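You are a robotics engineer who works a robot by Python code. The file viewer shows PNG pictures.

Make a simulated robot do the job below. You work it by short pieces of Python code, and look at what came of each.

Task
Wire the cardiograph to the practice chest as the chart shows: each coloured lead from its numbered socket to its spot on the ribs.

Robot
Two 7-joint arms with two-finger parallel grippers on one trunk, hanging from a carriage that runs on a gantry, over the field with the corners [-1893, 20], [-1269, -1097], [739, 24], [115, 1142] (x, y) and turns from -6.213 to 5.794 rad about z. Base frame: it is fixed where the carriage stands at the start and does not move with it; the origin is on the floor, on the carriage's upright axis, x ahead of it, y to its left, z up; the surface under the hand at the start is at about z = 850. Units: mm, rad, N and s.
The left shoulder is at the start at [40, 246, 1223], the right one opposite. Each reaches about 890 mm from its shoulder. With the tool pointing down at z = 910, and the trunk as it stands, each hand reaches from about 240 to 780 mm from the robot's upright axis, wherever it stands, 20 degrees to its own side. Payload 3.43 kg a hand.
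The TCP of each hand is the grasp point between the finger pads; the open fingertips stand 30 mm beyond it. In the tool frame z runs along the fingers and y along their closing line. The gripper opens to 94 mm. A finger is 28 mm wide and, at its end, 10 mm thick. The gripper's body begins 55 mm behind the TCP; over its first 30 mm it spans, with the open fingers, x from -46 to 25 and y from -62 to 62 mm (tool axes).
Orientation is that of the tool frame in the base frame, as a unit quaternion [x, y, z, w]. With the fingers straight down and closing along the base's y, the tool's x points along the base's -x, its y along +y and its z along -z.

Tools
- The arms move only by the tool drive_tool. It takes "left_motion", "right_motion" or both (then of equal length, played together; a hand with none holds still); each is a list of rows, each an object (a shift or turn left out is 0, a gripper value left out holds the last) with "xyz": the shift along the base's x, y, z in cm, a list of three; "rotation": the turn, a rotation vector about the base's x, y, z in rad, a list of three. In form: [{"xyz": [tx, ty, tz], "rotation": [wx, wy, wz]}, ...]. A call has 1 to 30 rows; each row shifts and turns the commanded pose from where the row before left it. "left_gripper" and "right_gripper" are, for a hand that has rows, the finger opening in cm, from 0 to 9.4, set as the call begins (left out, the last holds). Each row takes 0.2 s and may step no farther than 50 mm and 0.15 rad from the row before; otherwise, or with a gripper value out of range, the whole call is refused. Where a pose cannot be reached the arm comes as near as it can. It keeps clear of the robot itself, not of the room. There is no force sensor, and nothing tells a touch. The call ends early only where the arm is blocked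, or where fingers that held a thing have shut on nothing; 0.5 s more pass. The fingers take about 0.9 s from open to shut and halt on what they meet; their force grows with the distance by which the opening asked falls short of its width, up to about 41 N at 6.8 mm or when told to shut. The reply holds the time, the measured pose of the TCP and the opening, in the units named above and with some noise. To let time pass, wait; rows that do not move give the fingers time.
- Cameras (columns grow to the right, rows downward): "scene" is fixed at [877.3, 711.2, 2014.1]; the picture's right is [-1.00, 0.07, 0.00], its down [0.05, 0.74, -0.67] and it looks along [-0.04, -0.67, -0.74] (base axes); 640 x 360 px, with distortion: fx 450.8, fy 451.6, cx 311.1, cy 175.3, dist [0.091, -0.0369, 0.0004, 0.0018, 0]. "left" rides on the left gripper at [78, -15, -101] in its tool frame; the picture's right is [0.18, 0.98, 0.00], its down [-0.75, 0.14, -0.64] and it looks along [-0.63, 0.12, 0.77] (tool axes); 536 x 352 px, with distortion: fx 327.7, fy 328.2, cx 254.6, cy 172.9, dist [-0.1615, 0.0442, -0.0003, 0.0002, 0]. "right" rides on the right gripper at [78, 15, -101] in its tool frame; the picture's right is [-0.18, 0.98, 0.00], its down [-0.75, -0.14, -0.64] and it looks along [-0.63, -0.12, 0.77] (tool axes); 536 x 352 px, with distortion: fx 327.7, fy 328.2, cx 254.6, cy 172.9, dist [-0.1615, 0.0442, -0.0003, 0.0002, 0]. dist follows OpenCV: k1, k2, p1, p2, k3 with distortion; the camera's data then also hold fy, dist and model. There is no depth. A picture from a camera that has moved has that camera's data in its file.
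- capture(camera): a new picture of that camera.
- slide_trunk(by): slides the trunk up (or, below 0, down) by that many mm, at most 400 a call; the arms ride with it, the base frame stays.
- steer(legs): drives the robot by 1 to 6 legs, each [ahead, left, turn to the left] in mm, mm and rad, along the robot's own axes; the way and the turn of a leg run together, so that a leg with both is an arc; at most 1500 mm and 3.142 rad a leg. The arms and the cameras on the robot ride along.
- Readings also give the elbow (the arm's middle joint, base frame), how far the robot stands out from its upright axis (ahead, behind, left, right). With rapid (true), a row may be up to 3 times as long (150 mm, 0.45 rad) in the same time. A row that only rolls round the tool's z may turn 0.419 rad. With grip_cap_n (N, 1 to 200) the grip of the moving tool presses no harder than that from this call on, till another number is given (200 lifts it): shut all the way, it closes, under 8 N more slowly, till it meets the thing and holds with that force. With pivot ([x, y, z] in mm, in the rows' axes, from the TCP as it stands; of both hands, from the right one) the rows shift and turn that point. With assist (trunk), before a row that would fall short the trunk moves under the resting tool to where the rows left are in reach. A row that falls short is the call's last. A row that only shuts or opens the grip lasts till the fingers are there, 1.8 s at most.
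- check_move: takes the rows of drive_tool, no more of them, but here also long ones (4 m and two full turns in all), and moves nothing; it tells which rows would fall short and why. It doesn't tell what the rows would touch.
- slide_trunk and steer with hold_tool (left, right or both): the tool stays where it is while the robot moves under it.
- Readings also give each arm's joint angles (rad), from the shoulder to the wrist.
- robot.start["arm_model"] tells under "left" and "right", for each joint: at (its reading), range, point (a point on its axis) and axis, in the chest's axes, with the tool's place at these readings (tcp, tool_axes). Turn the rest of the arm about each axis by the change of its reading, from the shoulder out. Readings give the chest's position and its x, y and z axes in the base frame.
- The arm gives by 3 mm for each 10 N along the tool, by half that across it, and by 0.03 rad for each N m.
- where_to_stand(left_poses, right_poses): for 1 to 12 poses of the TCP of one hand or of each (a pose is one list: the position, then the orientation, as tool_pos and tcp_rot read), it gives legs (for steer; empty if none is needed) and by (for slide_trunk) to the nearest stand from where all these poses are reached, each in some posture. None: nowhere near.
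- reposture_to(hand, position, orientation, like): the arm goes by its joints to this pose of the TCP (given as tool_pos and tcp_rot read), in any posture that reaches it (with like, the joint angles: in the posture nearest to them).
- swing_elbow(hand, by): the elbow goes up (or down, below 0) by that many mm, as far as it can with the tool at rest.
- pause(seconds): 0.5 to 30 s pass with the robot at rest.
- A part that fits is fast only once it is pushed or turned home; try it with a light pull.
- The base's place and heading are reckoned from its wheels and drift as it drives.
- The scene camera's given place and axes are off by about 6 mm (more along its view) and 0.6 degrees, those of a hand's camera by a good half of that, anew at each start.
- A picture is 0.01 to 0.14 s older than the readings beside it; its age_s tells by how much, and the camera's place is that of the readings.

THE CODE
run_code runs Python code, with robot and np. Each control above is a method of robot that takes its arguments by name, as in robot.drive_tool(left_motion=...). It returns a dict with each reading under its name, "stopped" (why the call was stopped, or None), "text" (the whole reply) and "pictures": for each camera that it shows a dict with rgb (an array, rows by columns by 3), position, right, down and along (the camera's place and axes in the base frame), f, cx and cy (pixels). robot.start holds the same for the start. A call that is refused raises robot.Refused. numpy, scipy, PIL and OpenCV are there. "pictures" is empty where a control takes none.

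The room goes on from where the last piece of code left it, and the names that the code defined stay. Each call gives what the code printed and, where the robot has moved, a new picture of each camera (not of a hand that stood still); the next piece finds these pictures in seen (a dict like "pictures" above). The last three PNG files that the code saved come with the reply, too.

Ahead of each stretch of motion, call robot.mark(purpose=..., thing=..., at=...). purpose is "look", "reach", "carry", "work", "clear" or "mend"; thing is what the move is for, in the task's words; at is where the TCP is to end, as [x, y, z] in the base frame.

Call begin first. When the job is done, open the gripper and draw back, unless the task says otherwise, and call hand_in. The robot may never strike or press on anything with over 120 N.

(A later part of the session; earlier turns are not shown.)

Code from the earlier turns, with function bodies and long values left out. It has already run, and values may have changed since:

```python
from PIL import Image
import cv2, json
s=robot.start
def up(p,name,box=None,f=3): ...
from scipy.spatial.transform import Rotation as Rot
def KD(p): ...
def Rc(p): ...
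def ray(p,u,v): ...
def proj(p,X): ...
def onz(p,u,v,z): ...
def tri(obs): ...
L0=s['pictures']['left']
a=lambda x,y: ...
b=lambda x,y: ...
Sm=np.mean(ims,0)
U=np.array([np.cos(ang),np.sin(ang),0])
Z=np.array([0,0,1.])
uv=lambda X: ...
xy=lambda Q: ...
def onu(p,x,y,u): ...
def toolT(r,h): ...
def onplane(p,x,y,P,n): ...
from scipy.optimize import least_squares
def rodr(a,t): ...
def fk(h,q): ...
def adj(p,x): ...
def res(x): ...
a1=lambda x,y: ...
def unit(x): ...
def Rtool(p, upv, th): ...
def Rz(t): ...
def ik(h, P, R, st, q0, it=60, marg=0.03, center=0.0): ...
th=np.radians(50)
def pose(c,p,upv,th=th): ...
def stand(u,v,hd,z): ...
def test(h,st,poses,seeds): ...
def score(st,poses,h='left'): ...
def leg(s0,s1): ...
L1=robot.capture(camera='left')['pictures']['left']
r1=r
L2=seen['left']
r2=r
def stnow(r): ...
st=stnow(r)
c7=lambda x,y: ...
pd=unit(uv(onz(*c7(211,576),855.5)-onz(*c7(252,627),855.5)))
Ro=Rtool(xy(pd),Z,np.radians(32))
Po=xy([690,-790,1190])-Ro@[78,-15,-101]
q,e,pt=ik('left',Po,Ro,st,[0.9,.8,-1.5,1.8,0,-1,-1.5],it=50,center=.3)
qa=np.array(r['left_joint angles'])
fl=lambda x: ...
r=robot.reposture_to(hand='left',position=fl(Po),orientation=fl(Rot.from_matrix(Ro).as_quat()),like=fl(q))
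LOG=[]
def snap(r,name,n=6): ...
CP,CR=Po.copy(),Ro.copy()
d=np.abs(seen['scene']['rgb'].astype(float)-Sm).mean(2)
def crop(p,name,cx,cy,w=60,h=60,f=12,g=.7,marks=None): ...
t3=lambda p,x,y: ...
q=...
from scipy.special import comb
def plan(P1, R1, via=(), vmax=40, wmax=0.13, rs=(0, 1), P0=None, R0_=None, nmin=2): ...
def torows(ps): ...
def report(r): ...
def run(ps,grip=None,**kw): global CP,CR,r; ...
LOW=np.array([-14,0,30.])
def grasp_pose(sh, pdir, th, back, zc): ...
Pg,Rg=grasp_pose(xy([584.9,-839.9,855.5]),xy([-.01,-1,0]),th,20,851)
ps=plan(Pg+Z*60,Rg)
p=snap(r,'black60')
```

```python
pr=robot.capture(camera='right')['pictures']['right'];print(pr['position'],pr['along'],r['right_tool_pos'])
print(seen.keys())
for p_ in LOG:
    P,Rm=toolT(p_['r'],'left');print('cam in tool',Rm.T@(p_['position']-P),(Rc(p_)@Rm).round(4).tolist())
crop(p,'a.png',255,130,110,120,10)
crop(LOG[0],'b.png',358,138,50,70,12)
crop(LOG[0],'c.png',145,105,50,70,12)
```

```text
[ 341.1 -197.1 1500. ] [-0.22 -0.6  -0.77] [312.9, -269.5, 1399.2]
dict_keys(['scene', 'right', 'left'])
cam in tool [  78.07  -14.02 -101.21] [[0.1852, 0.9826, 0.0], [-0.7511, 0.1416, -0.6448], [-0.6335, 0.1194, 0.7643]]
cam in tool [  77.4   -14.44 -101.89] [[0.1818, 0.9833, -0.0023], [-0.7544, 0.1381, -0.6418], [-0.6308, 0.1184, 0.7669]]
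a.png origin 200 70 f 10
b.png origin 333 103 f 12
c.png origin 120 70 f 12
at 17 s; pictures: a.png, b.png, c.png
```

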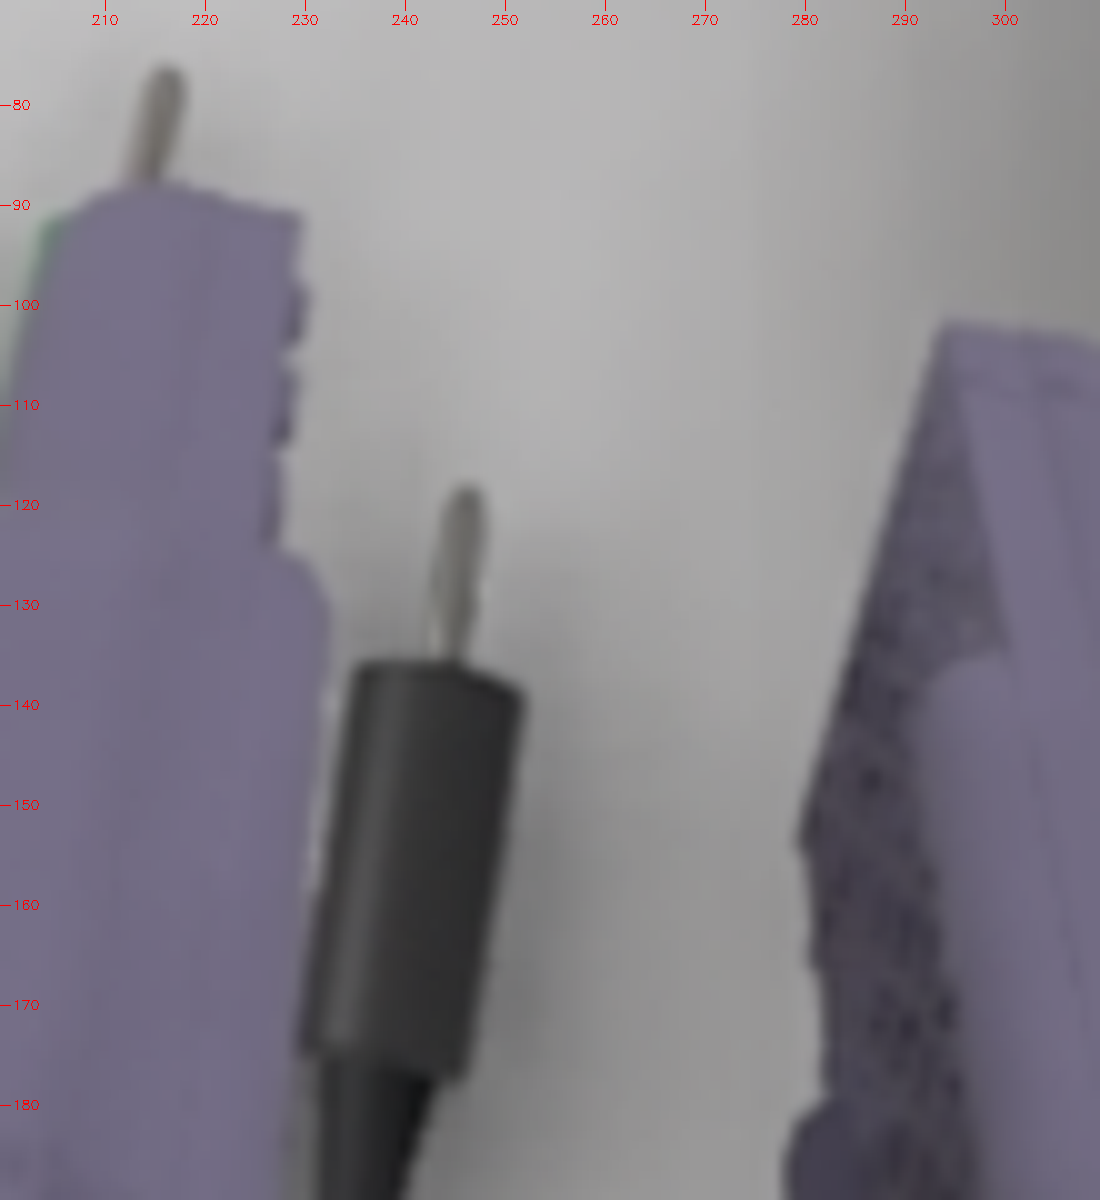

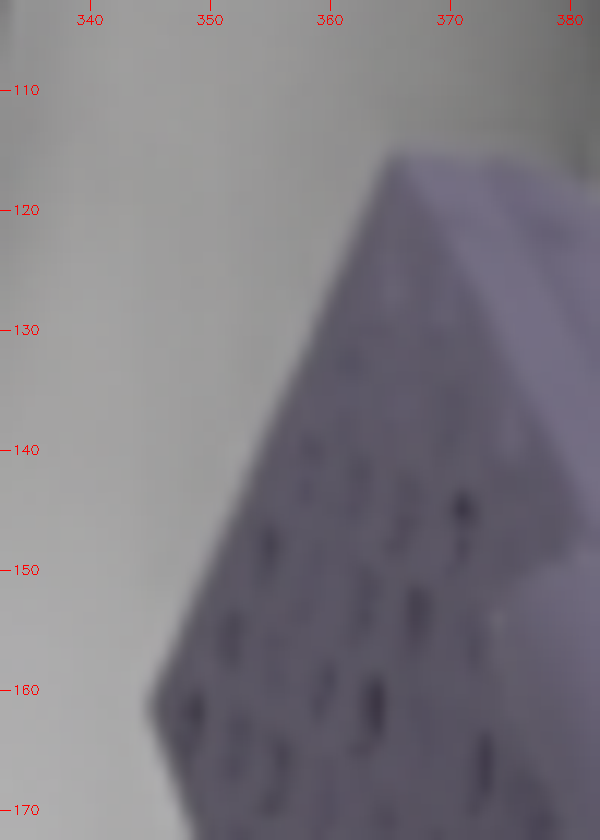

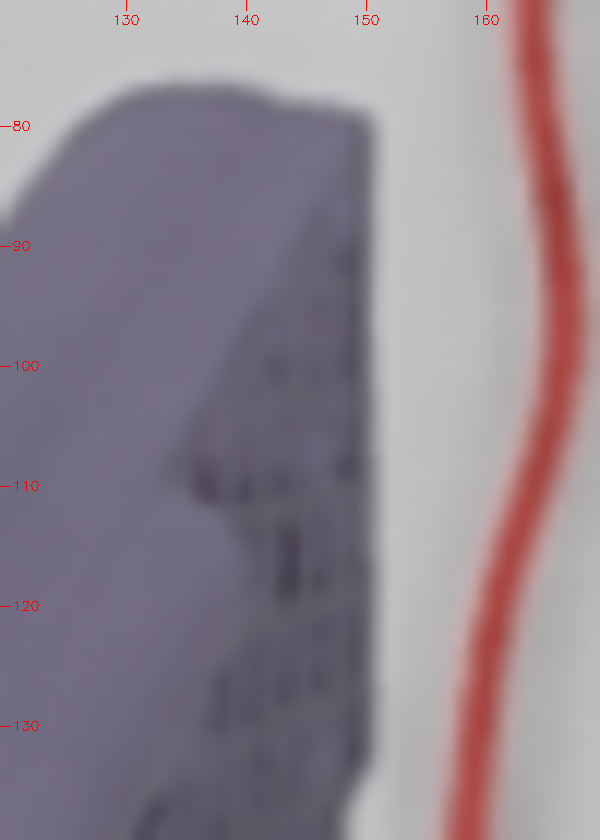

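```python
from scipy import ndimage as ndi
# nominal mount (mean of the given data)
allv=[(s,L0),(r1,L1),(r2,L2)]+[(p_['r'],p_) for p_ in LOG]
MP=np.mean([toolT(rr,'left')[1].T@(L['position']-toolT(rr,'left')[0]) for rr,L in allv],0)
MR=Rot.from_matrix([(Rc(L)@toolT(rr,'left')[1]).T for rr,L in allv]).mean().as_matrix()   # cam axes in tool (columns)
print(MP,MR.T.round(4).tolist())
def toolpose(p):
    # mean of the tool's reading and of what the camera's data imply
    P,R=toolT(p['r'],'left');R2=Rc(p).T@MR.T
    Rm=Rot.from_matrix([R,R2]).mean().as_matrix()
    return (P+p['position']-Rm@MP)/2,Rm
def camof(p,P,R,he):
    q=dict(p);C=R@Rot.from_rotvec(he[3:6]).as_matrix()@MR
    q['position']=P+R@(MP+he[:3]);q['right'],q['down'],q['along']=C.T;return q
def samp(p,X,ch=None):
    x=proj(p,X);im=p['rgb']
    return np.stack([ndi.map_coordinates(im[...,c],[x[:,1],x[:,0]],order=1,mode='nearest') for c in range(3)],-1)
def ring(p,px,n,P0,rad=10.5,span=3.5,show=False):
    # white disc on a plane (normal n, through P0): pixel of its centre from its outline
    n=unit(n);e1=unit(np.cross(n,[0,0,1.]) if abs(n[2])<.9 else U);e2=np.cross(n,e1)
    c=onplane(p,*px,P0,n);A=np.linspace(0,2*np.pi,48,endpoint=False);D=np.outer(np.cos(A),e1)+np.outer(np.sin(A),e2)
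    for it in range(3):
        rr=np.arange(rad-span,rad+span,.1);X=c+D[:,None]*rr[None,:,None]
        I=samp(p,X.reshape(-1,3)).mean(1).reshape(len(A),-1)
        G=-ndi.gaussian_filter1d(I,4,axis=1,order=1,mode='nearest');k=G.argmax(1);E=rr[k]
        x=proj(p,c+D*E[:,None]);ok=(x[:,1]>2)&(x[:,0]>2)&(x[:,0]<533)&(k>3)&(k<len(rr)-4)&(G.max(1)>.25*np.median(G.max(1)))
        M=np.c_[np.cos(A),np.sin(A),np.ones(48),np.cos(2*A),np.sin(2*A)][ok]
        o=least_squares(lambda x:np.r_[M@x-E[ok],x[3:]*1.],[0,0,rad,0,0],loss='cauchy',f_scale=.15)
        c=c+o.x[0]*e1+o.x[1]*e2;rad=o.x[2];span=2.2
    if show: print('ring',proj(p,c)[0],'rad',o.x[2:],'n',ok.sum(),'res',np.median(np.abs(o.fun)).round(2))
    return proj(p,c)[0]
FO=[(93.9,1,1,365.2,115.0),(93.9,1,-1,344.6,161.5),(93.9,-1,1,150.6,78.8),(93.9,-1,-1,150.6,133.0),(26.2,1,1,293.8,101.4),(26.2,1,-1,279.3,153.0),(26.2,-1,1,229.8,90.8)]
OBS=[(0,'btip',331.2,77.7),(1,'btip',246.4,117.9),(0,'gtip',312.6,48.2),(1,'gtip',216.3,75.9)]
nC=xy([.995,.1,0])
for i,lst in ((0,[(1218,43),(1211,179),(1202,315)]),(1,[(1050,54),(1061,238),(1069,446)])):
    for j,q in enumerate(lst): OBS.append((i,'s%d'%(j+1),*ring(LOG[i],t3(p,*q)[1:],nC,xy([520,-840,885]),show=True)))
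def BA(verbose=True,extra=None):
    global HE,PT,DP,FG
    names=sorted({o[1] for o in OBS});n=len(LOG)
    X0=[]
    for k in names:
        X0.append(PT[k] if k in PT else tri([(LOG[o[0]],o[2],o[3]) for o in OBS if o[1]==k])[0])
    used=sorted({o[0] for o in OBS});TP={i:toolpose(LOG[i]) for i in used}
    by={i:([names.index(o[1]) for o in OBS if o[0]==i],np.array([o[2:4] for o in OBS if o[0]==i]),np.array([.15 if o[1][0] in 'sc' and len(o[1])==2 else .4 for o in OBS if o[0]==i])) for i in used}
    def f(x):
        he=x[:6]*[1,1,1,.001,.001,.001];fg=x[6:9];dp=x[9:9+6*len(used)].reshape(-1,6);X=x[9+6*len(used):].reshape(-1,3);rr=[]
        c=camof(LOG[0],np.zeros(3),np.eye(3),he)
        F=np.array(FO);rr.append(((proj(c,np.c_[F[:,2]*fg[0],F[:,1]*(F[:,0]/2+fg[1]),np.full(len(F),fg[2])])-F[:,3:])/.5).ravel())
        for i,d in zip(used,dp):
            P,R=TP[i];c=camof(LOG[i],P+d[:3],Rot.from_rotvec(d[3:]*.001).as_matrix()@R,he)
            rr.append(((proj(c,X[by[i][0]])-by[i][1])/by[i][2][:,None]).ravel())
        rr+=[x[:3]/3,x[3:6]/5,[(fg[0]-14)/1,fg[1]/3,(fg[2]-30)/.5],(dp/[.35,.35,.35,1.2,1.2,1.2]).ravel()]
        if extra: rr.append(extra(dict(zip(names,X))))
        return np.concatenate(rr)
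    o=least_squares(f,np.r_[np.zeros(6),14,2,30,np.zeros(6*len(used)),np.ravel(X0)],loss='soft_l1',f_scale=2)
    sd=np.sqrt(np.diag(np.linalg.inv(o.jac.T@o.jac)));x=o.x
    HE=x[:6]*[1,1,1,.001,.001,.001];FG=x[6:9];DP=dict(zip(used,x[9:9+6*len(used)].reshape(-1,6)));PT.update(zip(names,x[9+6*len(used):].reshape(-1,3)))
    print('he',x[:6],'+-',sd[:6],'fg',FG,'rms',np.sqrt(np.mean(o.fun**2)).round(2),'max',np.abs(o.fun).max().round(1))
    if verbose:
        for i in used: print(i,LOG[i]['name'],DP[i])
    for k,e in zip(names,sd[9+6*len(used):].reshape(-1,3)): print(k,uv(PT[k]),e)
PT={};BA()
```

```text
[  77.8   -14.49 -101.9 ] [[0.1842, 0.9829, -0.0016], [-0.7531, 0.1401, -0.6428], [-0.6316, 0.1196, 0.766]]
ring [405.76  14.22] rad [10.27 -0.12 -0.05] n 48 res 0.09
ring [403.39  59.18] rad [10.44 -0.17 -0.04] n 48 res 0.09
ring [400.2  104.63] rad [10.46 -0.22 -0.04] n 48 res 0.13
ring [349.41  18.13] rad [ 9.98 -0.15 -0.11] n 48 res 0.11
ring [353.01  78.96] rad [10.18 -0.13 -0.05] n 48 res 0.06
ring [355.73 148.51] rad [10.23 -0.18 -0.13] n 48 res 0.06
he [-1.27 -1.98  3.27 -7.66  2.13 -1.48] +- [0.71 0.53 0.82 3.15 4.05 2.35] fg [13.87  1.04 29.85] rms 0.52 max 2.0
0 obs1 [-0.26 -0.12  0.21 -0.81  0.64 -0.6 ]
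1 black60 [ 0.26  0.12 -0.21  0.43 -0.11  0.48]
btip [ 583.67 -854.93  853.95] [0.61 1.15 2.59]
gtip [ 607.74 -881.39  854.96] [0.73 1.11 2.16]
s1 [ 527.06 -923.35  888.41] [0.59 1.46 1.64]
s2 [ 523.53 -879.22  888.06] [0.6  1.46 2.02]
s3 [ 519.57 -834.98  886.86] [0.94 1.55 2.95]
at 17 s; pictures: none, as the robot has not moved
```

```python
def cal(i):
    i=i%len(LOG);P,R=toolpose(LOG[i])
    if i in DP: P=P+DP[i][:3];R=Rot.from_rotvec(DP[i][3:]*.001).as_matrix()@R
    c=camof(LOG[i],P,R,HE);c['P']=P;c['R']=R;return c
def intool(i): return camof(LOG[i],np.zeros(3),np.eye(3),HE)
def edge(c,X0,dirn,span,along=None,wid=0,step=.05,sig=.25):
    t=np.arange(-span,span,step);offs=np.linspace(-wid,wid,5) if wid else [0]
    I=np.mean([samp(c,X0+np.outer(t,dirn)+(o*along if wid else 0)) for o in offs],0)
    G=np.linalg.norm(ndi.gaussian_filter1d(I,sig/step,axis=0,order=1,mode='nearest'),axis=1)/step
    k=G.argmax();lo=k;hi=k
    while lo>0 and G[lo-1]>.6*G[k]: lo-=1
    while hi<len(t)-1 and G[hi+1]>.6*G[k]: hi+=1
    w=G[lo:hi+1]-.6*G[k]
    return (t[lo:hi+1]*w).sum()/w.sum(),G[k]
def rect(c,S,d,n,name,x=(-50,25),y=(-22,22),f=12,g=.7,marks=()):
    e=np.cross(d,n);xs=np.arange(x[1],x[0],-1/f);ys=np.arange(y[0],y[1],1/f)
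    X=S+xs[:,None,None]*d+ys[None,:,None]*e;px=proj(c,X.reshape(-1,3)).reshape(len(xs),len(ys),2).astype(np.float32)
    A=cv2.remap((255*(np.clip(c['rgb'],0,255)/255)**g).astype(np.uint8),px[...,0],px[...,1],cv2.INTER_CUBIC)
    for m in marks: cv2.circle(A,(int(round((m[1]-y[0])*f)),int(round((x[1]-m[0])*f))),2,(0,255,255),-1)
    if name: Image.fromarray(A).save(name)
    return A
RB,LB,LP=5.5,26,13
def plugmarks(): return [(LP,0),(LP/2,0),(0,0)]+[(-t,sg*RB) for t in np.linspace(0,LB,5) for sg in(1,-1)]
def fitplug(c,S,d,n=Z,ts=np.arange(3,24,2.),name='a.png',span=3):
    S=np.array(S,float);d=unit(d)
    for it in range(4):
        e=np.cross(d,n);E=[]
        for t in ts:
            l=edge(c,S-d*t-e*RB,e,span,d,.8)[0]-RB;rr=edge(c,S-d*t+e*RB,e,span,d,.8)[0]+RB;E.append((t,(l+rr)/2,rr-l))
        E=np.array(E);ok=np.abs(E[:,2]-np.median(E[:,2]))<.5
        k=np.polyfit(-E[ok,0],E[ok,1],1);S=S+e*k[1];d=unit(d+e*k[0]);e=np.cross(d,n)
        # shoulder: the rim's outline, and the pin's tip
        v=unit(c['position']-S);sh=[]
        for y in(-4,-3.2,3.2,4):
            h=np.sqrt(RB**2-y*y)*(1 if v@d<0 else -1);nn=unit(v-d*(v@d));ee=np.cross(d,nn)
            sh.append(edge(c,S+ee*y+nn*h,d,span+1.5)[0])
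        S=S+d*np.median(sh);span=max(1.3,span*.6)
    tip=LP+edge(c,S+d*LP,d,1.5,e,.3)[0]
    print('S',uv(S),'d',uv(d).round(3).tolist(),'width',np.median(E[:,2]).round(2),'n',ok.sum(),'sh',np.array(sh),'tip',round(tip,2))
    if name: rect(c,S,d,n,name,marks=plugmarks())
    return S,d
Sb,db=fitplug(cal(1),xy([584,-841,855]),xy([-.01,-1,0]))
fitplug(cal(0),xy([584,-841,855]),xy([-.01,-1,0]),name=None)
Pg,Rg=grasp_pose(Sb,db,th,20,850)
run(plan(Pg+Z*14,Rg,vmax=22))
p=snap(r,'black14');up(p,'b.png',None,3)
```

```text
S [ 584.12 -840.28  855.  ] d [-0.035, -0.999, 0.0] width 11.62 n 11 sh [ 0.02 -0.    0.   -0.04] tip 13.88
S [ 584.37 -840.62  855.  ] d [-0.041, -0.999, 0.0] width 11.74 n 11 sh [ 0.01  0.01 -0.01 -0.06] tip 13.61
t 18.6 stop None tcp [ 584.97 -806.1   893.4 ] err [-0.33  0.22 -0.61] rot err mrad [-1.66  0.94 -0.56] w 26.2 q [0.934, 0.73, -1.813, 1.775, -0.831, -1.457, -0.143] elb [ 831. -772. 1231.] chest [697.6, 56.3, 1400.3]
["left joints allow a turn about the tool's z of: [3.84, -6.283]"]
at 19 s; pictures: scene, left, a.png, b.png
```

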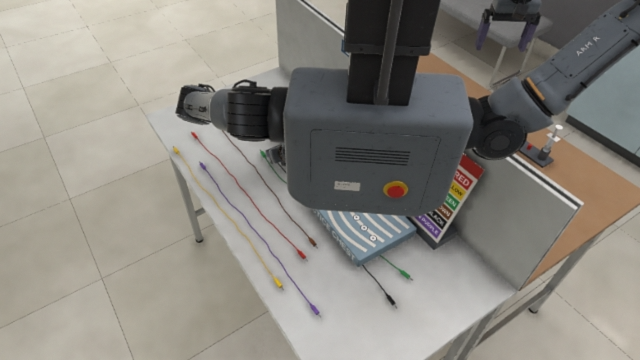

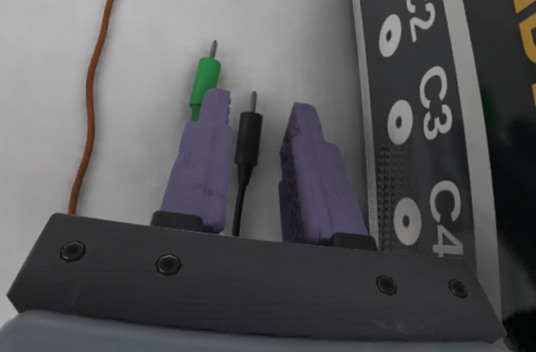

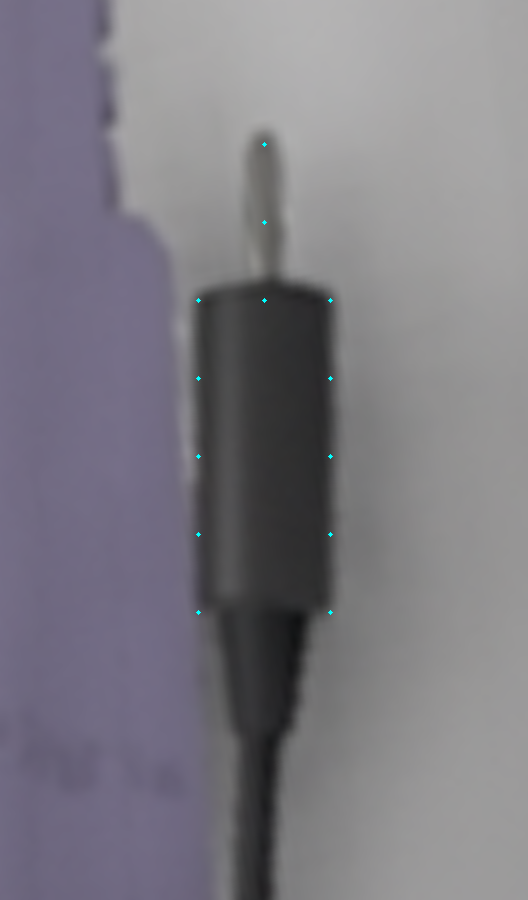

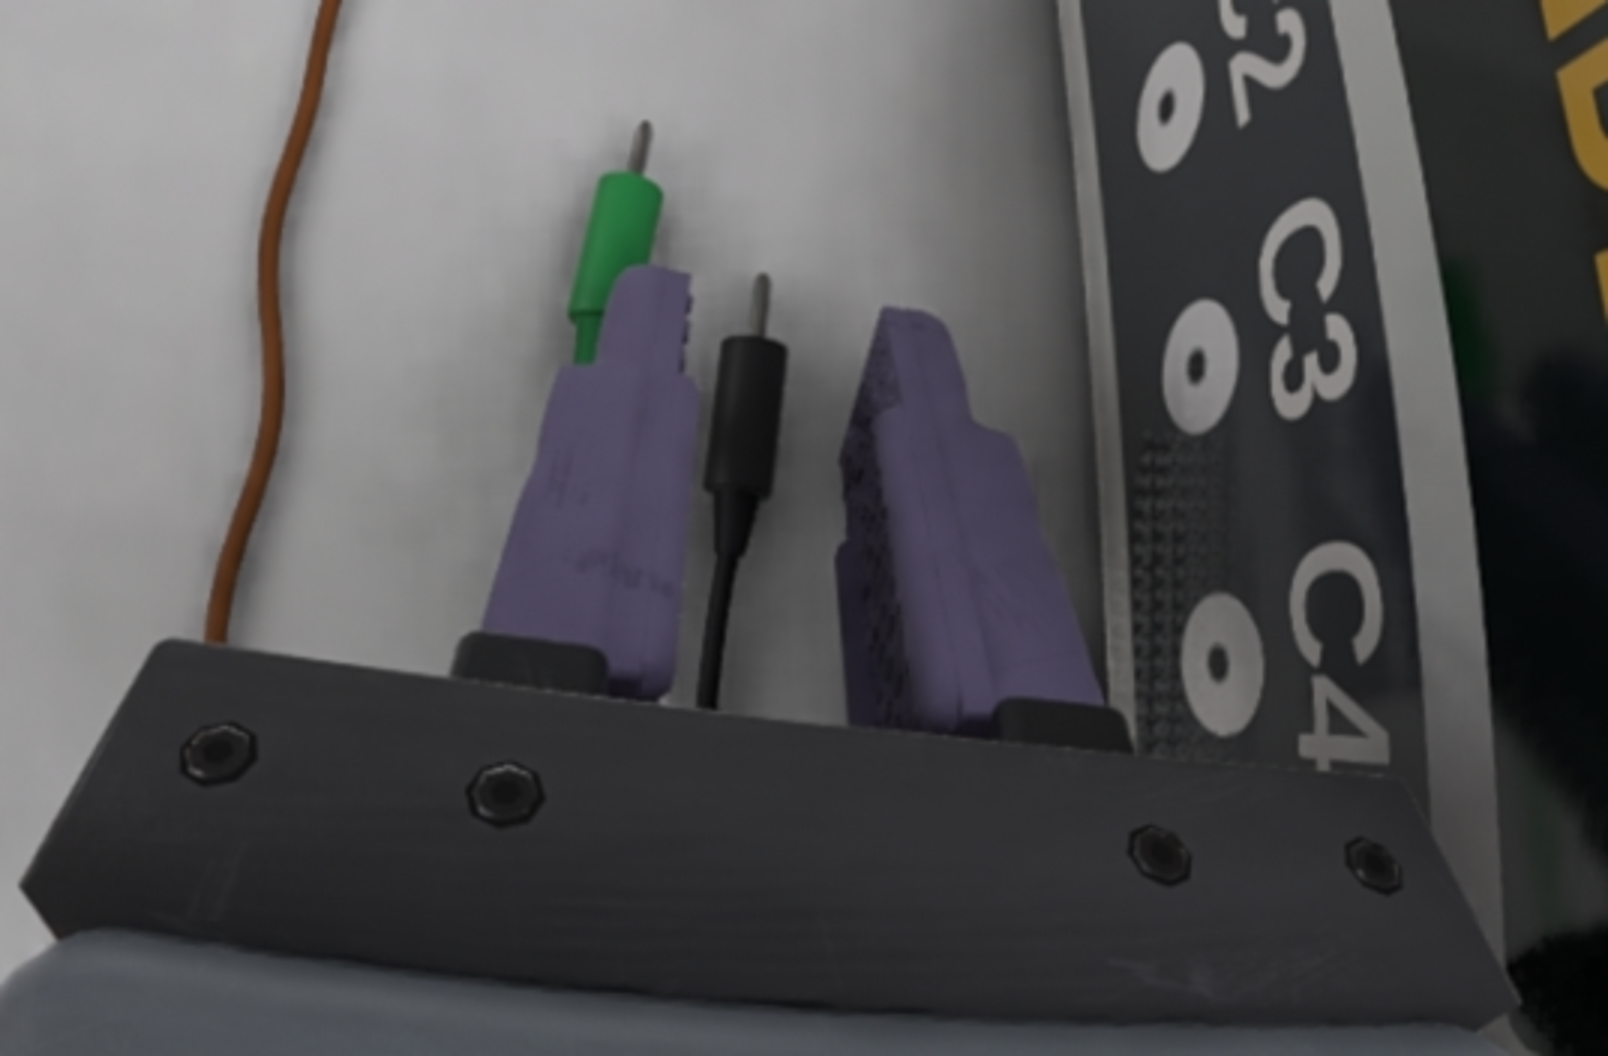

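```python
LP=13.9;RB=5.7
for j,q in ((2,(1169,107)),(3,(1199,366)),(4,(1221,664))): OBS.append((2,'s%d'%j,*ring(cal(2),t3(p,*q)[1:],nC,PT['s3'],show=True)))
OBS=[o_ for o_ in OBS if o_[1] not in('btip','gtip')]
def tippx(c,S,d,n=Z):
    e=np.cross(d,n);ys=[]
    for t in (6,8,10,11): ys.append((edge(c,S+d*t-e*1.4,e,1.3,d,.7)[0]+edge(c,S+d*t+e*1.4,e,1.3,d,.7)[0])/2)
    y=np.median(ys);X=S+d*LP+e*y
    return proj(c,X+d*edge(c,X,d,2,e,.3)[0])[0]
for i in range(3):
    c=cal(i);S_,d_=fitplug(c,Sb,db,name=None)
    OBS.append((i,'bsh',*proj(c,S_)[0]));OBS.append((i,'btip',*tippx(c,S_,d_)))
Sg,dg=fitplug(cal(0),xy([609,-867.5,855]),xy([-.1,-1,0]),name=None)
for i in range(3): OBS.append((i,'gtip',*tippx(cal(i),Sg,dg)));print(OBS[-1])
def row(X):
    ks=[k for k in('s1','s2','s3','s4','s5','s6') if k in X];A=np.array([X[k] for k in ks]);j=np.array([int(k[1]) for k in ks])
    M=np.c_[j,np.ones(len(j))];rr=A[:,:2]-M@np.linalg.lstsq(M,A[:,:2],rcond=None)[0]
    zz=np.array([X[k][2] for k in X if k.endswith('tip') or k.endswith('sh')])
    return np.r_[rr.ravel(),A[:,2]-A[:,2].mean(),(zz-zz.mean())/3]/.05
BA(extra=row)
```

```text
ring [389.06  35.47] rad [10.21 -0.1  -0.15] n 48 res 0.05
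ring [398.92 121.92] rad [10.29 -0.08 -0.15] n 48 res 0.05
ring [406.1  220.95] rad [10.53 -0.   -0.17] n 48 res 0.05
S [ 584.37 -840.58  855.  ] d [-0.04, -0.999, 0.0] width 11.85 n 11 sh [ 0.01  0.02 -0.01 -0.06] tip 13.88
S [ 584.12 -840.21  855.  ] d [-0.035, -0.999, 0.0] width 11.62 n 11 sh [ 0.   -0.    0.   -0.05] tip 14.1
S [ 584.91 -839.86  855.  ] d [-0.033, -0.999, 0.0] width 11.67 n 11 sh [ 0.09 -0.    0.   -0.01] tip 14.07
S [ 608.89 -867.43  855.  ] d [-0.088, -0.996, 0.0] width 11.95 n 11 sh [ 0.   -0.1  -0.    0.03] tip 13.81
(0, 'gtip', np.float64(313.0780130775223), np.float64(48.51528951205785))
(1, 'gtip', np.float64(216.7738528665752), np.float64(76.36931453094114))
(2, 'gtip', np.float64(215.42486338008), np.float64(40.03946497830009))
he [-1.23 -1.85  3.65 -7.41  0.91 -0.55] +- [0.57 0.43 0.77 2.6  2.65 2.18] fg [13.86  0.98 29.93] rms 0.49 max 2.1
0 obs1 [-0.4   0.    0.21 -0.47  0.89 -0.71]
1 black60 [ 0.52  0.43 -0.12  0.27 -0.4   0.48]
2 black14 [-0.07 -0.44 -0.08 -0.02  0.02 -0.07]
bsh [ 584.76 -839.75  856.22] [0.39 0.65 1.31]
btip [ 584.23 -853.67  856.22] [0.41 0.7  1.31]
gtip [ 607.68 -880.35  856.24] [0.49 0.76 1.31]
s1 [ 528.09 -922.03  889.69] [0.45 0.94 1.06]
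s2 [ 524.77 -878.01  889.71] [0.43 0.78 1.06]
s3 [ 521.42 -833.92  889.7 ] [0.46 0.64 1.06]
s4 [ 518.09 -789.84  889.7 ] [0.54 0.55 1.07]
at 19 s; pictures: none, as the robot has not moved
```

```python
ZA=856.2;RB=5.75
Sb,db=fitplug(cal(2),PT['bsh'],db,name=None)
Pg,Rg=grasp_pose(Sb,db,th,21,850.8)
run(plan(Pg,Rg,vmax=8))
p=snap(r,'black0')
S_,d_=fitplug(cal(-1),Sb,db,name=None)
run([(CP,CR)],0)
p=snap(r,'blackheld');crop(p,'a.png',258,135,130,150,7)
```

```text
S [ 584.79 -839.7   856.22] d [-0.034, -0.999, 0.0] width 11.55 n 11 sh [ 0.08 -0.01  0.01 -0.02] tip 13.96
t 19.4 stop None tcp [ 586.54 -805.95  879.5 ] err [ 0.58 -1.21 -1.31] rot err mrad [-1.66  0.94 -1.49] w 26.2 q [0.962, 0.698, -1.89, 1.737, -0.789, -1.433, -0.122] elb [ 824. -772. 1233.] chest [697.6, 56.3, 1400.3]
["left joints allow a turn about the tool's z of: [3.84, -6.109]"]
S [ 585.74 -840.72  856.22] d [-0.031, -1.0, 0.0] width 11.51 n 11 sh [ 0.04  0.11 -0.07 -0.04] tip 14.03
t 20.6 stop None tcp [ 586.28 -805.8   879.5 ] err [ 0.32 -1.07 -1.31] rot err mrad [-1.66  0.94 -1.49] w 10.4 q [0.962, 0.698, -1.888, 1.737, -0.789, -1.433, -0.122] elb [ 824. -772. 1233.] chest [697.6, 56.3, 1400.3]
["left joints allow a turn about the tool's z of: [3.84, -6.109]"]
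a.png origin 193 60 f 7
at 21 s; pictures: scene, left, a.png
```

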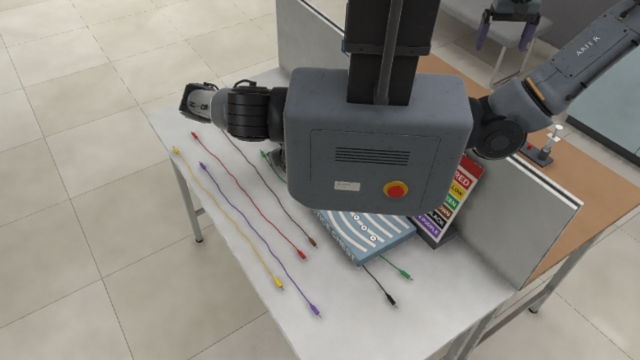

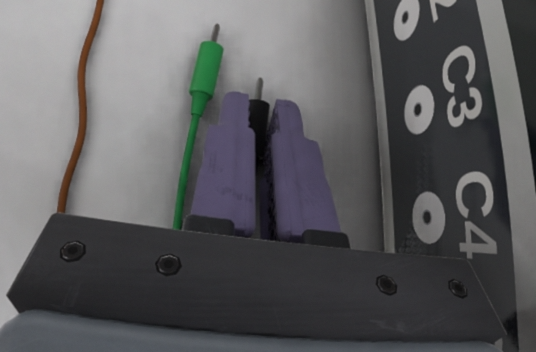

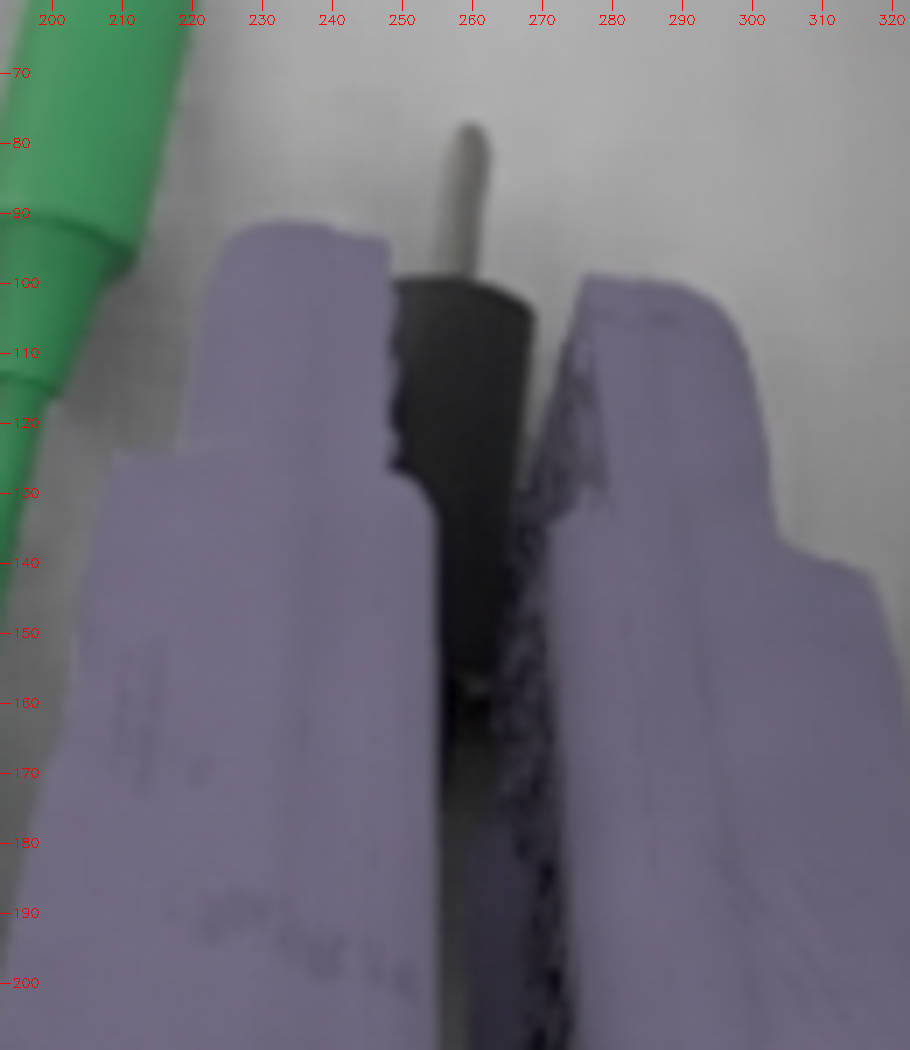

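```python
import inspect
for i in (3,4):
    c=cal(i)
    for j in (2,3,4): OBS.append((i,'s%d'%j,*ring(c,proj(c,PT['s%d'%j])[0],nC,PT['s3'])))
    OBS.append((i,'gtip',*tippx(c,PT['gtip']-dg*LP,dg)))
c=cal(3);S_,d_=fitplug(c,Sb,db,name=None);OBS.append((3,'bsh',*proj(c,S_)[0]));OBS.append((3,'btip',*tippx(c,S_,d_)))
for i in (0,4):
    c=cal(i);S_,d_=fitplug(c,PT['gtip']-dg*LP,dg,name=None);OBS.append((i,'gsh',*proj(c,S_)[0]))
dg=d_
SIGP=np.array([.6,.6,.6,1.8,1.8,1.8])
def BA(verbose=True,extra=None,fix=False):
    global HE,PT,DP,FG
    names=sorted({o[1] for o in OBS})
    X0=[PT[k] if k in PT else tri([(cal(o[0]),o[2],o[3]) for o in OBS if o[1]==k])[0] for k in names]
    used=sorted({o[0] for o in OBS});TP={i:toolpose(LOG[i]) for i in used}
    by={i:([names.index(o[1]) for o in OBS if o[0]==i],np.array([o[2:4] for o in OBS if o[0]==i]),np.array([.15 if len(o[1])==2 else .25 for o in OBS if o[0]==i])) for i in used}
    def f(x):
        he=x[:6]*[1,1,1,.001,.001,.001];fg=x[6:9];dp=x[9:9+6*len(used)].reshape(-1,6);X=x[9+6*len(used):].reshape(-1,3);rr=[]
        c=camof(LOG[0],np.zeros(3),np.eye(3),he)
        F=np.array(FO);rr.append(((proj(c,np.c_[F[:,2]*fg[0],F[:,1]*(F[:,0]/2+fg[1]),np.full(len(F),fg[2])])-F[:,3:])/.5).ravel())
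        for i,d in zip(used,dp):
            P,R=TP[i];c=camof(LOG[i],P+d[:3],Rot.from_rotvec(d[3:]*.001).as_matrix()@R,he)
            rr.append(((proj(c,X[by[i][0]])-by[i][1])/by[i][2][:,None]).ravel())
        rr+=[x[:3]/3,x[3:6]/5,[(fg[0]-14)/1,fg[1]/3,(fg[2]-30)/.5],(dp/SIGP).ravel()]
        if extra: rr.append(extra(dict(zip(names,X))))
        return np.concatenate(rr)
    o=least_squares(f,np.r_[HE*[1,1,1,1000,1000,1000],FG,np.ravel([DP.get(i,np.zeros(6)) for i in used]),np.ravel(X0)],loss='soft_l1',f_scale=2,max_nfev=15)
    sd=np.sqrt(np.diag(np.linalg.pinv(o.jac.T@o.jac)));x=o.x
    HE=x[:6]*[1,1,1,.001,.001,.001];FG=x[6:9];DP=dict(zip(used,x[9:9+6*len(used)].reshape(-1,6)));PT.update(zip(names,x[9+6*len(used):].reshape(-1,3)))
    print('he',x[:6],'+-',sd[:6],'fg',FG,'rms',np.sqrt(np.mean(o.fun**2)).round(2),'max',np.abs(o.fun).max().round(1))
    if verbose:
        for i in used: print(i,LOG[i]['name'],uv(DP[i][:3]),uv(DP[i][3:]),'vs cmd',uv(cal(i)['P']-LOG[i]['cmd'][0]))
    for k,e in zip(names,sd[9+6*len(used):].reshape(-1,3)): print(k,uv(PT[k]),e)
BA(extra=row)
def sockets():
    ks=[k for k in('s1','s2','s3','s4','s5','s6') if k in PT];j=np.array([int(k[1]) for k in ks])
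    co=np.linalg.lstsq(np.c_[j,np.ones(len(j))],np.array([PT[k] for k in ks]),rcond=None)[0]
    return {i:co[0]*i+co[1] for i in range(1,7)},unit(np.cross(co[0],Z))
SK,nC=sockets();print(uv(nC),uv(SK[5]))
ZA=PT['bsh'][2]
c=cal(4);px=tippx(c,PT['bsh'],db);T=onz(c,*px,ZA);TT=c['R'].T@(T-c['P']);print('tip px',px,'tip in tool',TT,uv(T-PT['btip']))
Ri=Rtool(-nC,Z,th)
robot.mark(purpose='carry',thing='black lead to cardiograph socket C5',at=fl(SK[5]-nC*LP-Ri@TT))
P1=SK[5]+nC*30-Ri@TT
ps=plan(P1,Ri,via=[CP+Z*45,P1+Z*10+nC*15],vmax=25,rs=(.12,1))
print(robot.check_move(left_motion=torows(ps))['text'])
run(ps)
p=snap(r,'s5_30');up(p,'a.png',None,3)
```

```text
S [ 585.74 -840.72  856.22] d [-0.031, -1.0, 0.0] width 11.51 n 11 sh [ 0.04  0.11 -0.07 -0.04] tip 14.03
S [ 609.3  -866.52  856.24] d [-0.089, -0.996, 0.0] width 11.92 n 11 sh [ 0.   -0.1  -0.    0.02] tip 13.75
S [ 609.83 -867.29  856.24] d [-0.093, -0.996, 0.0] width 11.64 n 11 sh [ 0.02 -0.08 -0.02  0.02] tip 14.13
he [-1.2  -1.35  3.33 -3.97  1.64  0.14] +- [0.55 0.48 0.8  2.88 2.5  2.25] fg [13.88  1.02 29.9 ] rms 0.43 max 2.0
0 obs1 [-0.48  0.12  0.29] [-0.34  1.12 -0.48] vs cmd [ 0.51  0.21 -0.33]
1 black60 [ 1.08 -0.29 -0.17] [-0.43 -0.46  0.15] vs cmd [ 0.7   0.02 -0.13]
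2 black14 [ 0.23 -0.82 -0.11] [-0.41  0.39 -0.16] vs cmd [ 0.18 -0.71 -0.28]
3 black0 [-0.39  0.58  0.17] [ 0.51 -0.27  0.22] vs cmd [ 0.11 -1.07 -0.44]
4 blackheld [-0.26  0.26 -0.18] [ 0.57 -0.23  0.06] vs cmd [-0.04 -1.23 -0.79]
bsh [ 585.35 -840.15  856.43] [0.41 0.6  1.19]
btip [ 584.82 -854.11  856.45] [0.42 0.64 1.19]
gsh [ 609.7  -866.85  856.42] [0.47 0.65 1.18]
gtip [ 608.26 -880.78  856.49] [0.48 0.68 1.18]
s1 [ 528.82 -922.36  890.02] [0.49 0.92 1.07]
s2 [ 525.46 -878.38  890.04] [0.47 0.78 1.06]
s3 [ 522.06 -834.32  890.02] [0.5  0.65 1.07]
s4 [ 518.68 -790.3   890.03] [0.57 0.57 1.07]
[1.   0.08 0.  ] [ 515.3  -746.28  890.03]
tip px [260.16  77.28] tip in tool [12.84 -0.25 52.16] [-0.36 -0.09 -0.02]
every row is in reach
t 26.3 stop None tcp [ 593.28 -739.73  914.6 ] err [0.01 0.32 0.88] rot err mrad [ 2.17 -0.02 -0.54] w 10.4 q [0.887, 1.223, -1.96, 1.936, 0.204, -0.099, -2.183] elb [ 985. -747. 1302.] chest [698.7, 55.2, 1399.4]
["left joints allow a turn about the tool's z of: [0.873, -5.236]"]
at 26 s; pictures: scene, left, a.png
```

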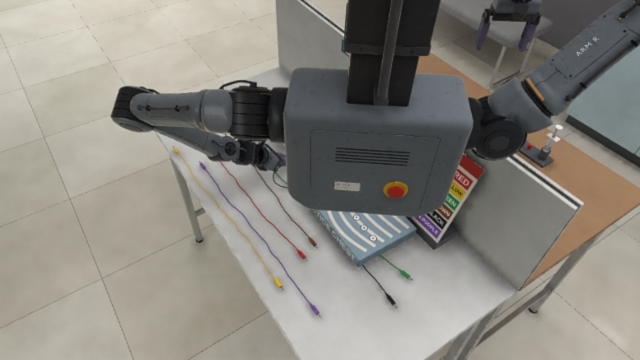

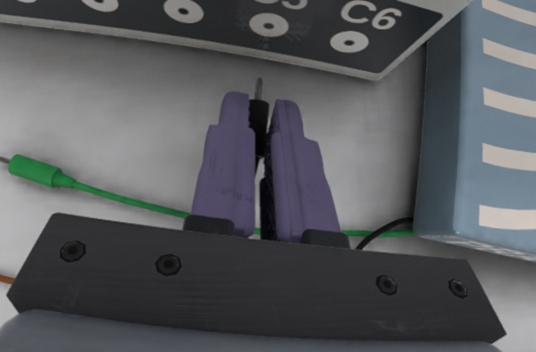

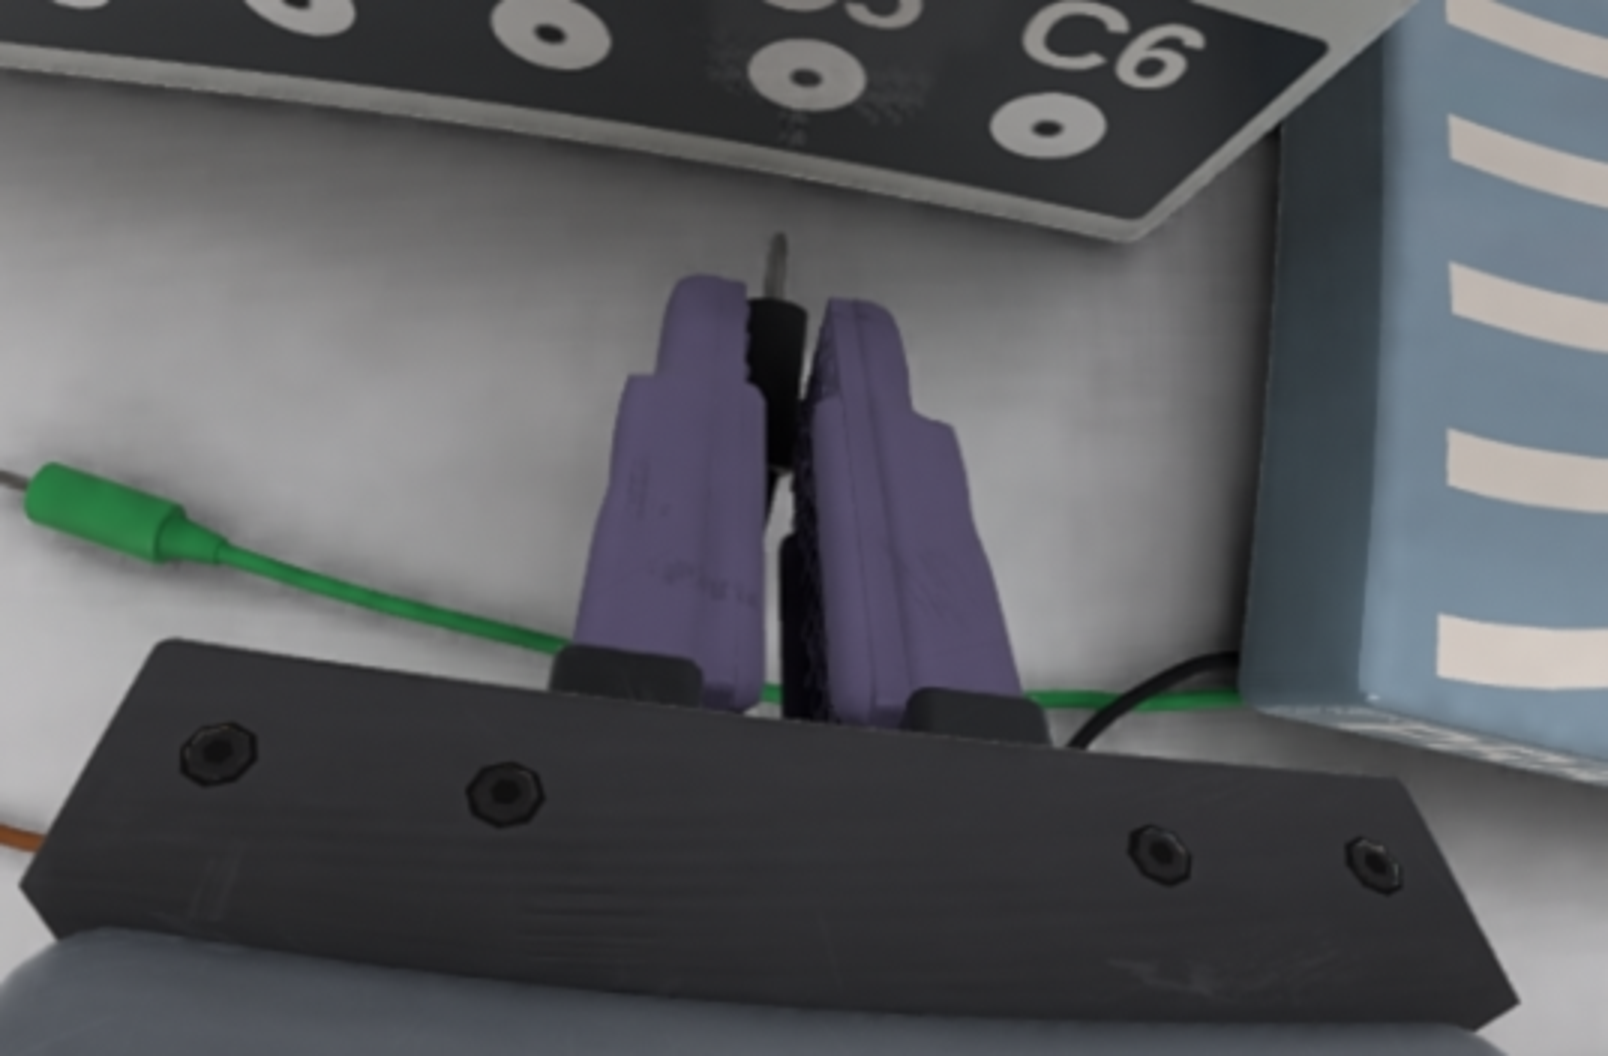

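```python
c=cal(5)
for j in (4,5,6): OBS.append((5,'s%d'%j,*ring(c,proj(c,SK[j])[0],nC,SK[j],show=True)));PT.setdefault('s%d'%j,SK[j])
S_,d_=fitplug(c,PT['gsh'],dg,name='b.png');OBS.append((5,'gsh',*proj(c,S_)[0]))
FO+= [(10.4,1,1,276.2,98.3),(10.4,-1,1,248.3,93.8)][:0]
BA(extra=row);SK,nC=sockets();print(uv(nC).round(4).tolist())
ZA=PT['bsh'][2]
c=cal(4);px=tippx(c,PT['bsh'],db);T=onz(c,*px,ZA);TT=c['R'].T@(T-c['P']);DT=c['R'].T@db;NT=c['R'].T@Z;print(px,TT,DT)
ct=intool(5);print(tippx(ct,TT-DT*LP,DT,NT))
eC=np.cross(Z,nC)
def rel(c,K,n,e,T=None):
    X=c['P']+c['R']@(TT if T is None else T)-K;return np.array([X@n,X@e,X@np.cross(n,e)])
print('tip: out, side, up',rel(cal(5),SK[5],nC,eC))
```

```text
ring [183.19  10.48] rad [10.03 -0.02  0.01] n 35 res 0.02
ring [268.43  25.04] rad [10.    0.01 -0.  ] n 48 res 0.01
ring [348.77  41.91] rad [10.04  0.02 -0.01] n 48 res 0.03
S [ 608.56 -865.81  856.42] d [-0.091, -0.996, 0.0] width 11.62 n 11 sh [ 0.06  0.05 -0.15 -0.05] tip 13.84
he [-0.86 -1.37  2.54 -3.83  0.56  0.06] +- [0.49 0.41 0.71 2.55 2.11 1.99] fg [13.91  1.11 29.39] rms 0.44 max 2.1
0 obs1 [-0.54  0.26  0.37] [-0.15  1.28 -0.55] vs cmd [ 0.45  0.35 -0.25]
1 black60 [ 0.94 -0.2  -0.07] [-0.49 -0.4   0.29] vs cmd [ 0.57  0.11 -0.02]
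2 black14 [ 0.09 -0.69 -0.05] [-0.37  0.39 -0.14] vs cmd [ 0.03 -0.58 -0.22]
3 black0 [-0.53  0.73  0.22] [ 0.49 -0.27  0.22] vs cmd [-0.03 -0.93 -0.39]
4 blackheld [-0.4   0.41 -0.12] [ 0.59 -0.28  0.03] vs cmd [-0.18 -1.08 -0.73]
5 s5_30 [ 0.46 -0.55 -0.36] [-0.12 -0.17  0.1 ] vs cmd [-0.13 -0.42  0.56]
bsh [ 585.24 -839.51  857.02] [0.36 0.55 1.17]
btip [ 584.72 -853.48  857.03] [0.37 0.6  1.16]
gsh [ 609.64 -866.24  857.01] [0.42 0.6  1.16]
gtip [ 608.19 -880.16  857.07] [0.44 0.64 1.16]
s1 [ 528.72 -921.82  890.62] [0.46 0.9  1.03]
s2 [ 525.31 -877.82  890.64] [0.43 0.76 1.03]
s3 [ 521.87 -833.74  890.62] [0.44 0.63 1.03]
s4 [ 518.44 -789.67  890.62] [0.51 0.53 1.03]
s5 [ 515.   -745.64  890.63] [0.6  0.5  1.03]
s6 [ 511.58 -701.58  890.62] [0.72 0.53 1.03]
[0.997, 0.0777, 0.0]
[260.16  77.28] [12.94 -0.27 51.46] [ 0.64 -0.    0.77]
[259.69  77.27]
tip: out, side, up [30.59 -1.09  0.43]
at 26 s; pictures: b.png
```

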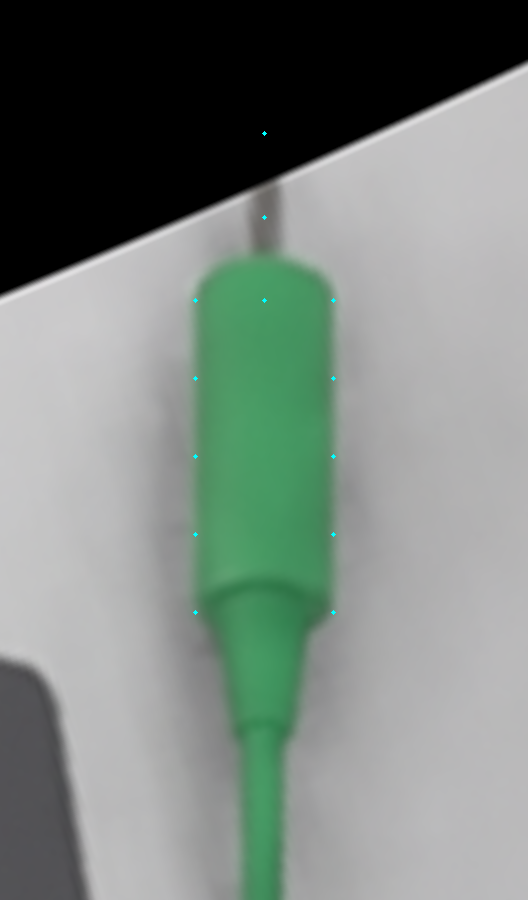

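```python
def locate(i,K,n,js,rad=10.,show=False):
    # tool pose of picture i from the rings in it, with the readings as a prior
    i%=len(LOG);DP.pop(i,None);c=cal(i);X=[];px=[]
    for j in js:
        q=proj(c,K[j])[0]
        if 8<q[0]<528 and 6<q[1]<230: px.append(ring(c,q,n,K[j],rad=rad,show=show));X.append(K[j])
    P,R=toolpose(LOG[i])
    def f(d): return np.r_[((proj(camof(LOG[i],P+d[:3],Rot.from_rotvec(d[3:]*.001).as_matrix()@R,HE),X)-px)/.12).ravel(),d/SIGP]
    if X:
        o=least_squares(f,np.zeros(6));DP[i]=o.x;print('rings',len(X),'dp',uv(o.x[:3]),uv(o.x[3:]),'res',np.abs(o.fun[:-6]).max().round(1))
    return cal(i)
def retip(i):
    global TT
    ct=intool(i);px=tippx(ct,TT-DT*LP,DT,NT);T=onplane(ct,*px,TT,NT);print('tip px',px,'shift along, side',round((T-TT)@DT,2),round((T-TT)[1],2));return T
TT=retip(5)
c=cal(5);dX=SK[5]+nC*3-(c['P']+c['R']@TT)
run(plan(CP+dX,CR,vmax=12))
p=snap(r,'s5_3');c=locate(-1,SK,nC,(3,4,6),show=True);print(rel(c,SK[5],nC,eC))
crop(p,'a.png',260,80,100,90,10,marks=proj(c,[SK[5],c['P']+c['R']@TT]))
```

```text
tip px [259.69  77.27] shift along, side -0.04 -0.23
t 27.5 stop None tcp [ 565.76 -741.43  912.2 ] err [ 0.13 -0.55 -1.09] rot err mrad [ 2.17 -0.02 -0.54] w 10.4 q [0.895, 1.161, -1.936, 1.913, 0.18, -0.141, -2.154] elb [ 965. -755. 1290.] chest [698.7, 55.2, 1399.4]
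["left joints allow a turn about the tool's z of: [0.873, -5.236]"]
ring [79.91 44.28] rad [10.17 -0.06  0.08] n 48 res 0.03
ring [169.6   56.05] rad [10.18 -0.03  0.04] n 48 res 0.05
ring [345.08  86.18] rad [10.14 -0.   -0.  ] n 48 res 0.02
rings 3 dp [ 0.29  0.09 -0.01] [-1.61 -0.19 -2.57] res 0.5
[ 3.37  0.28 -0.65]
a.png origin 210 35 f 10
at 27 s; pictures: scene, left, a.png
```

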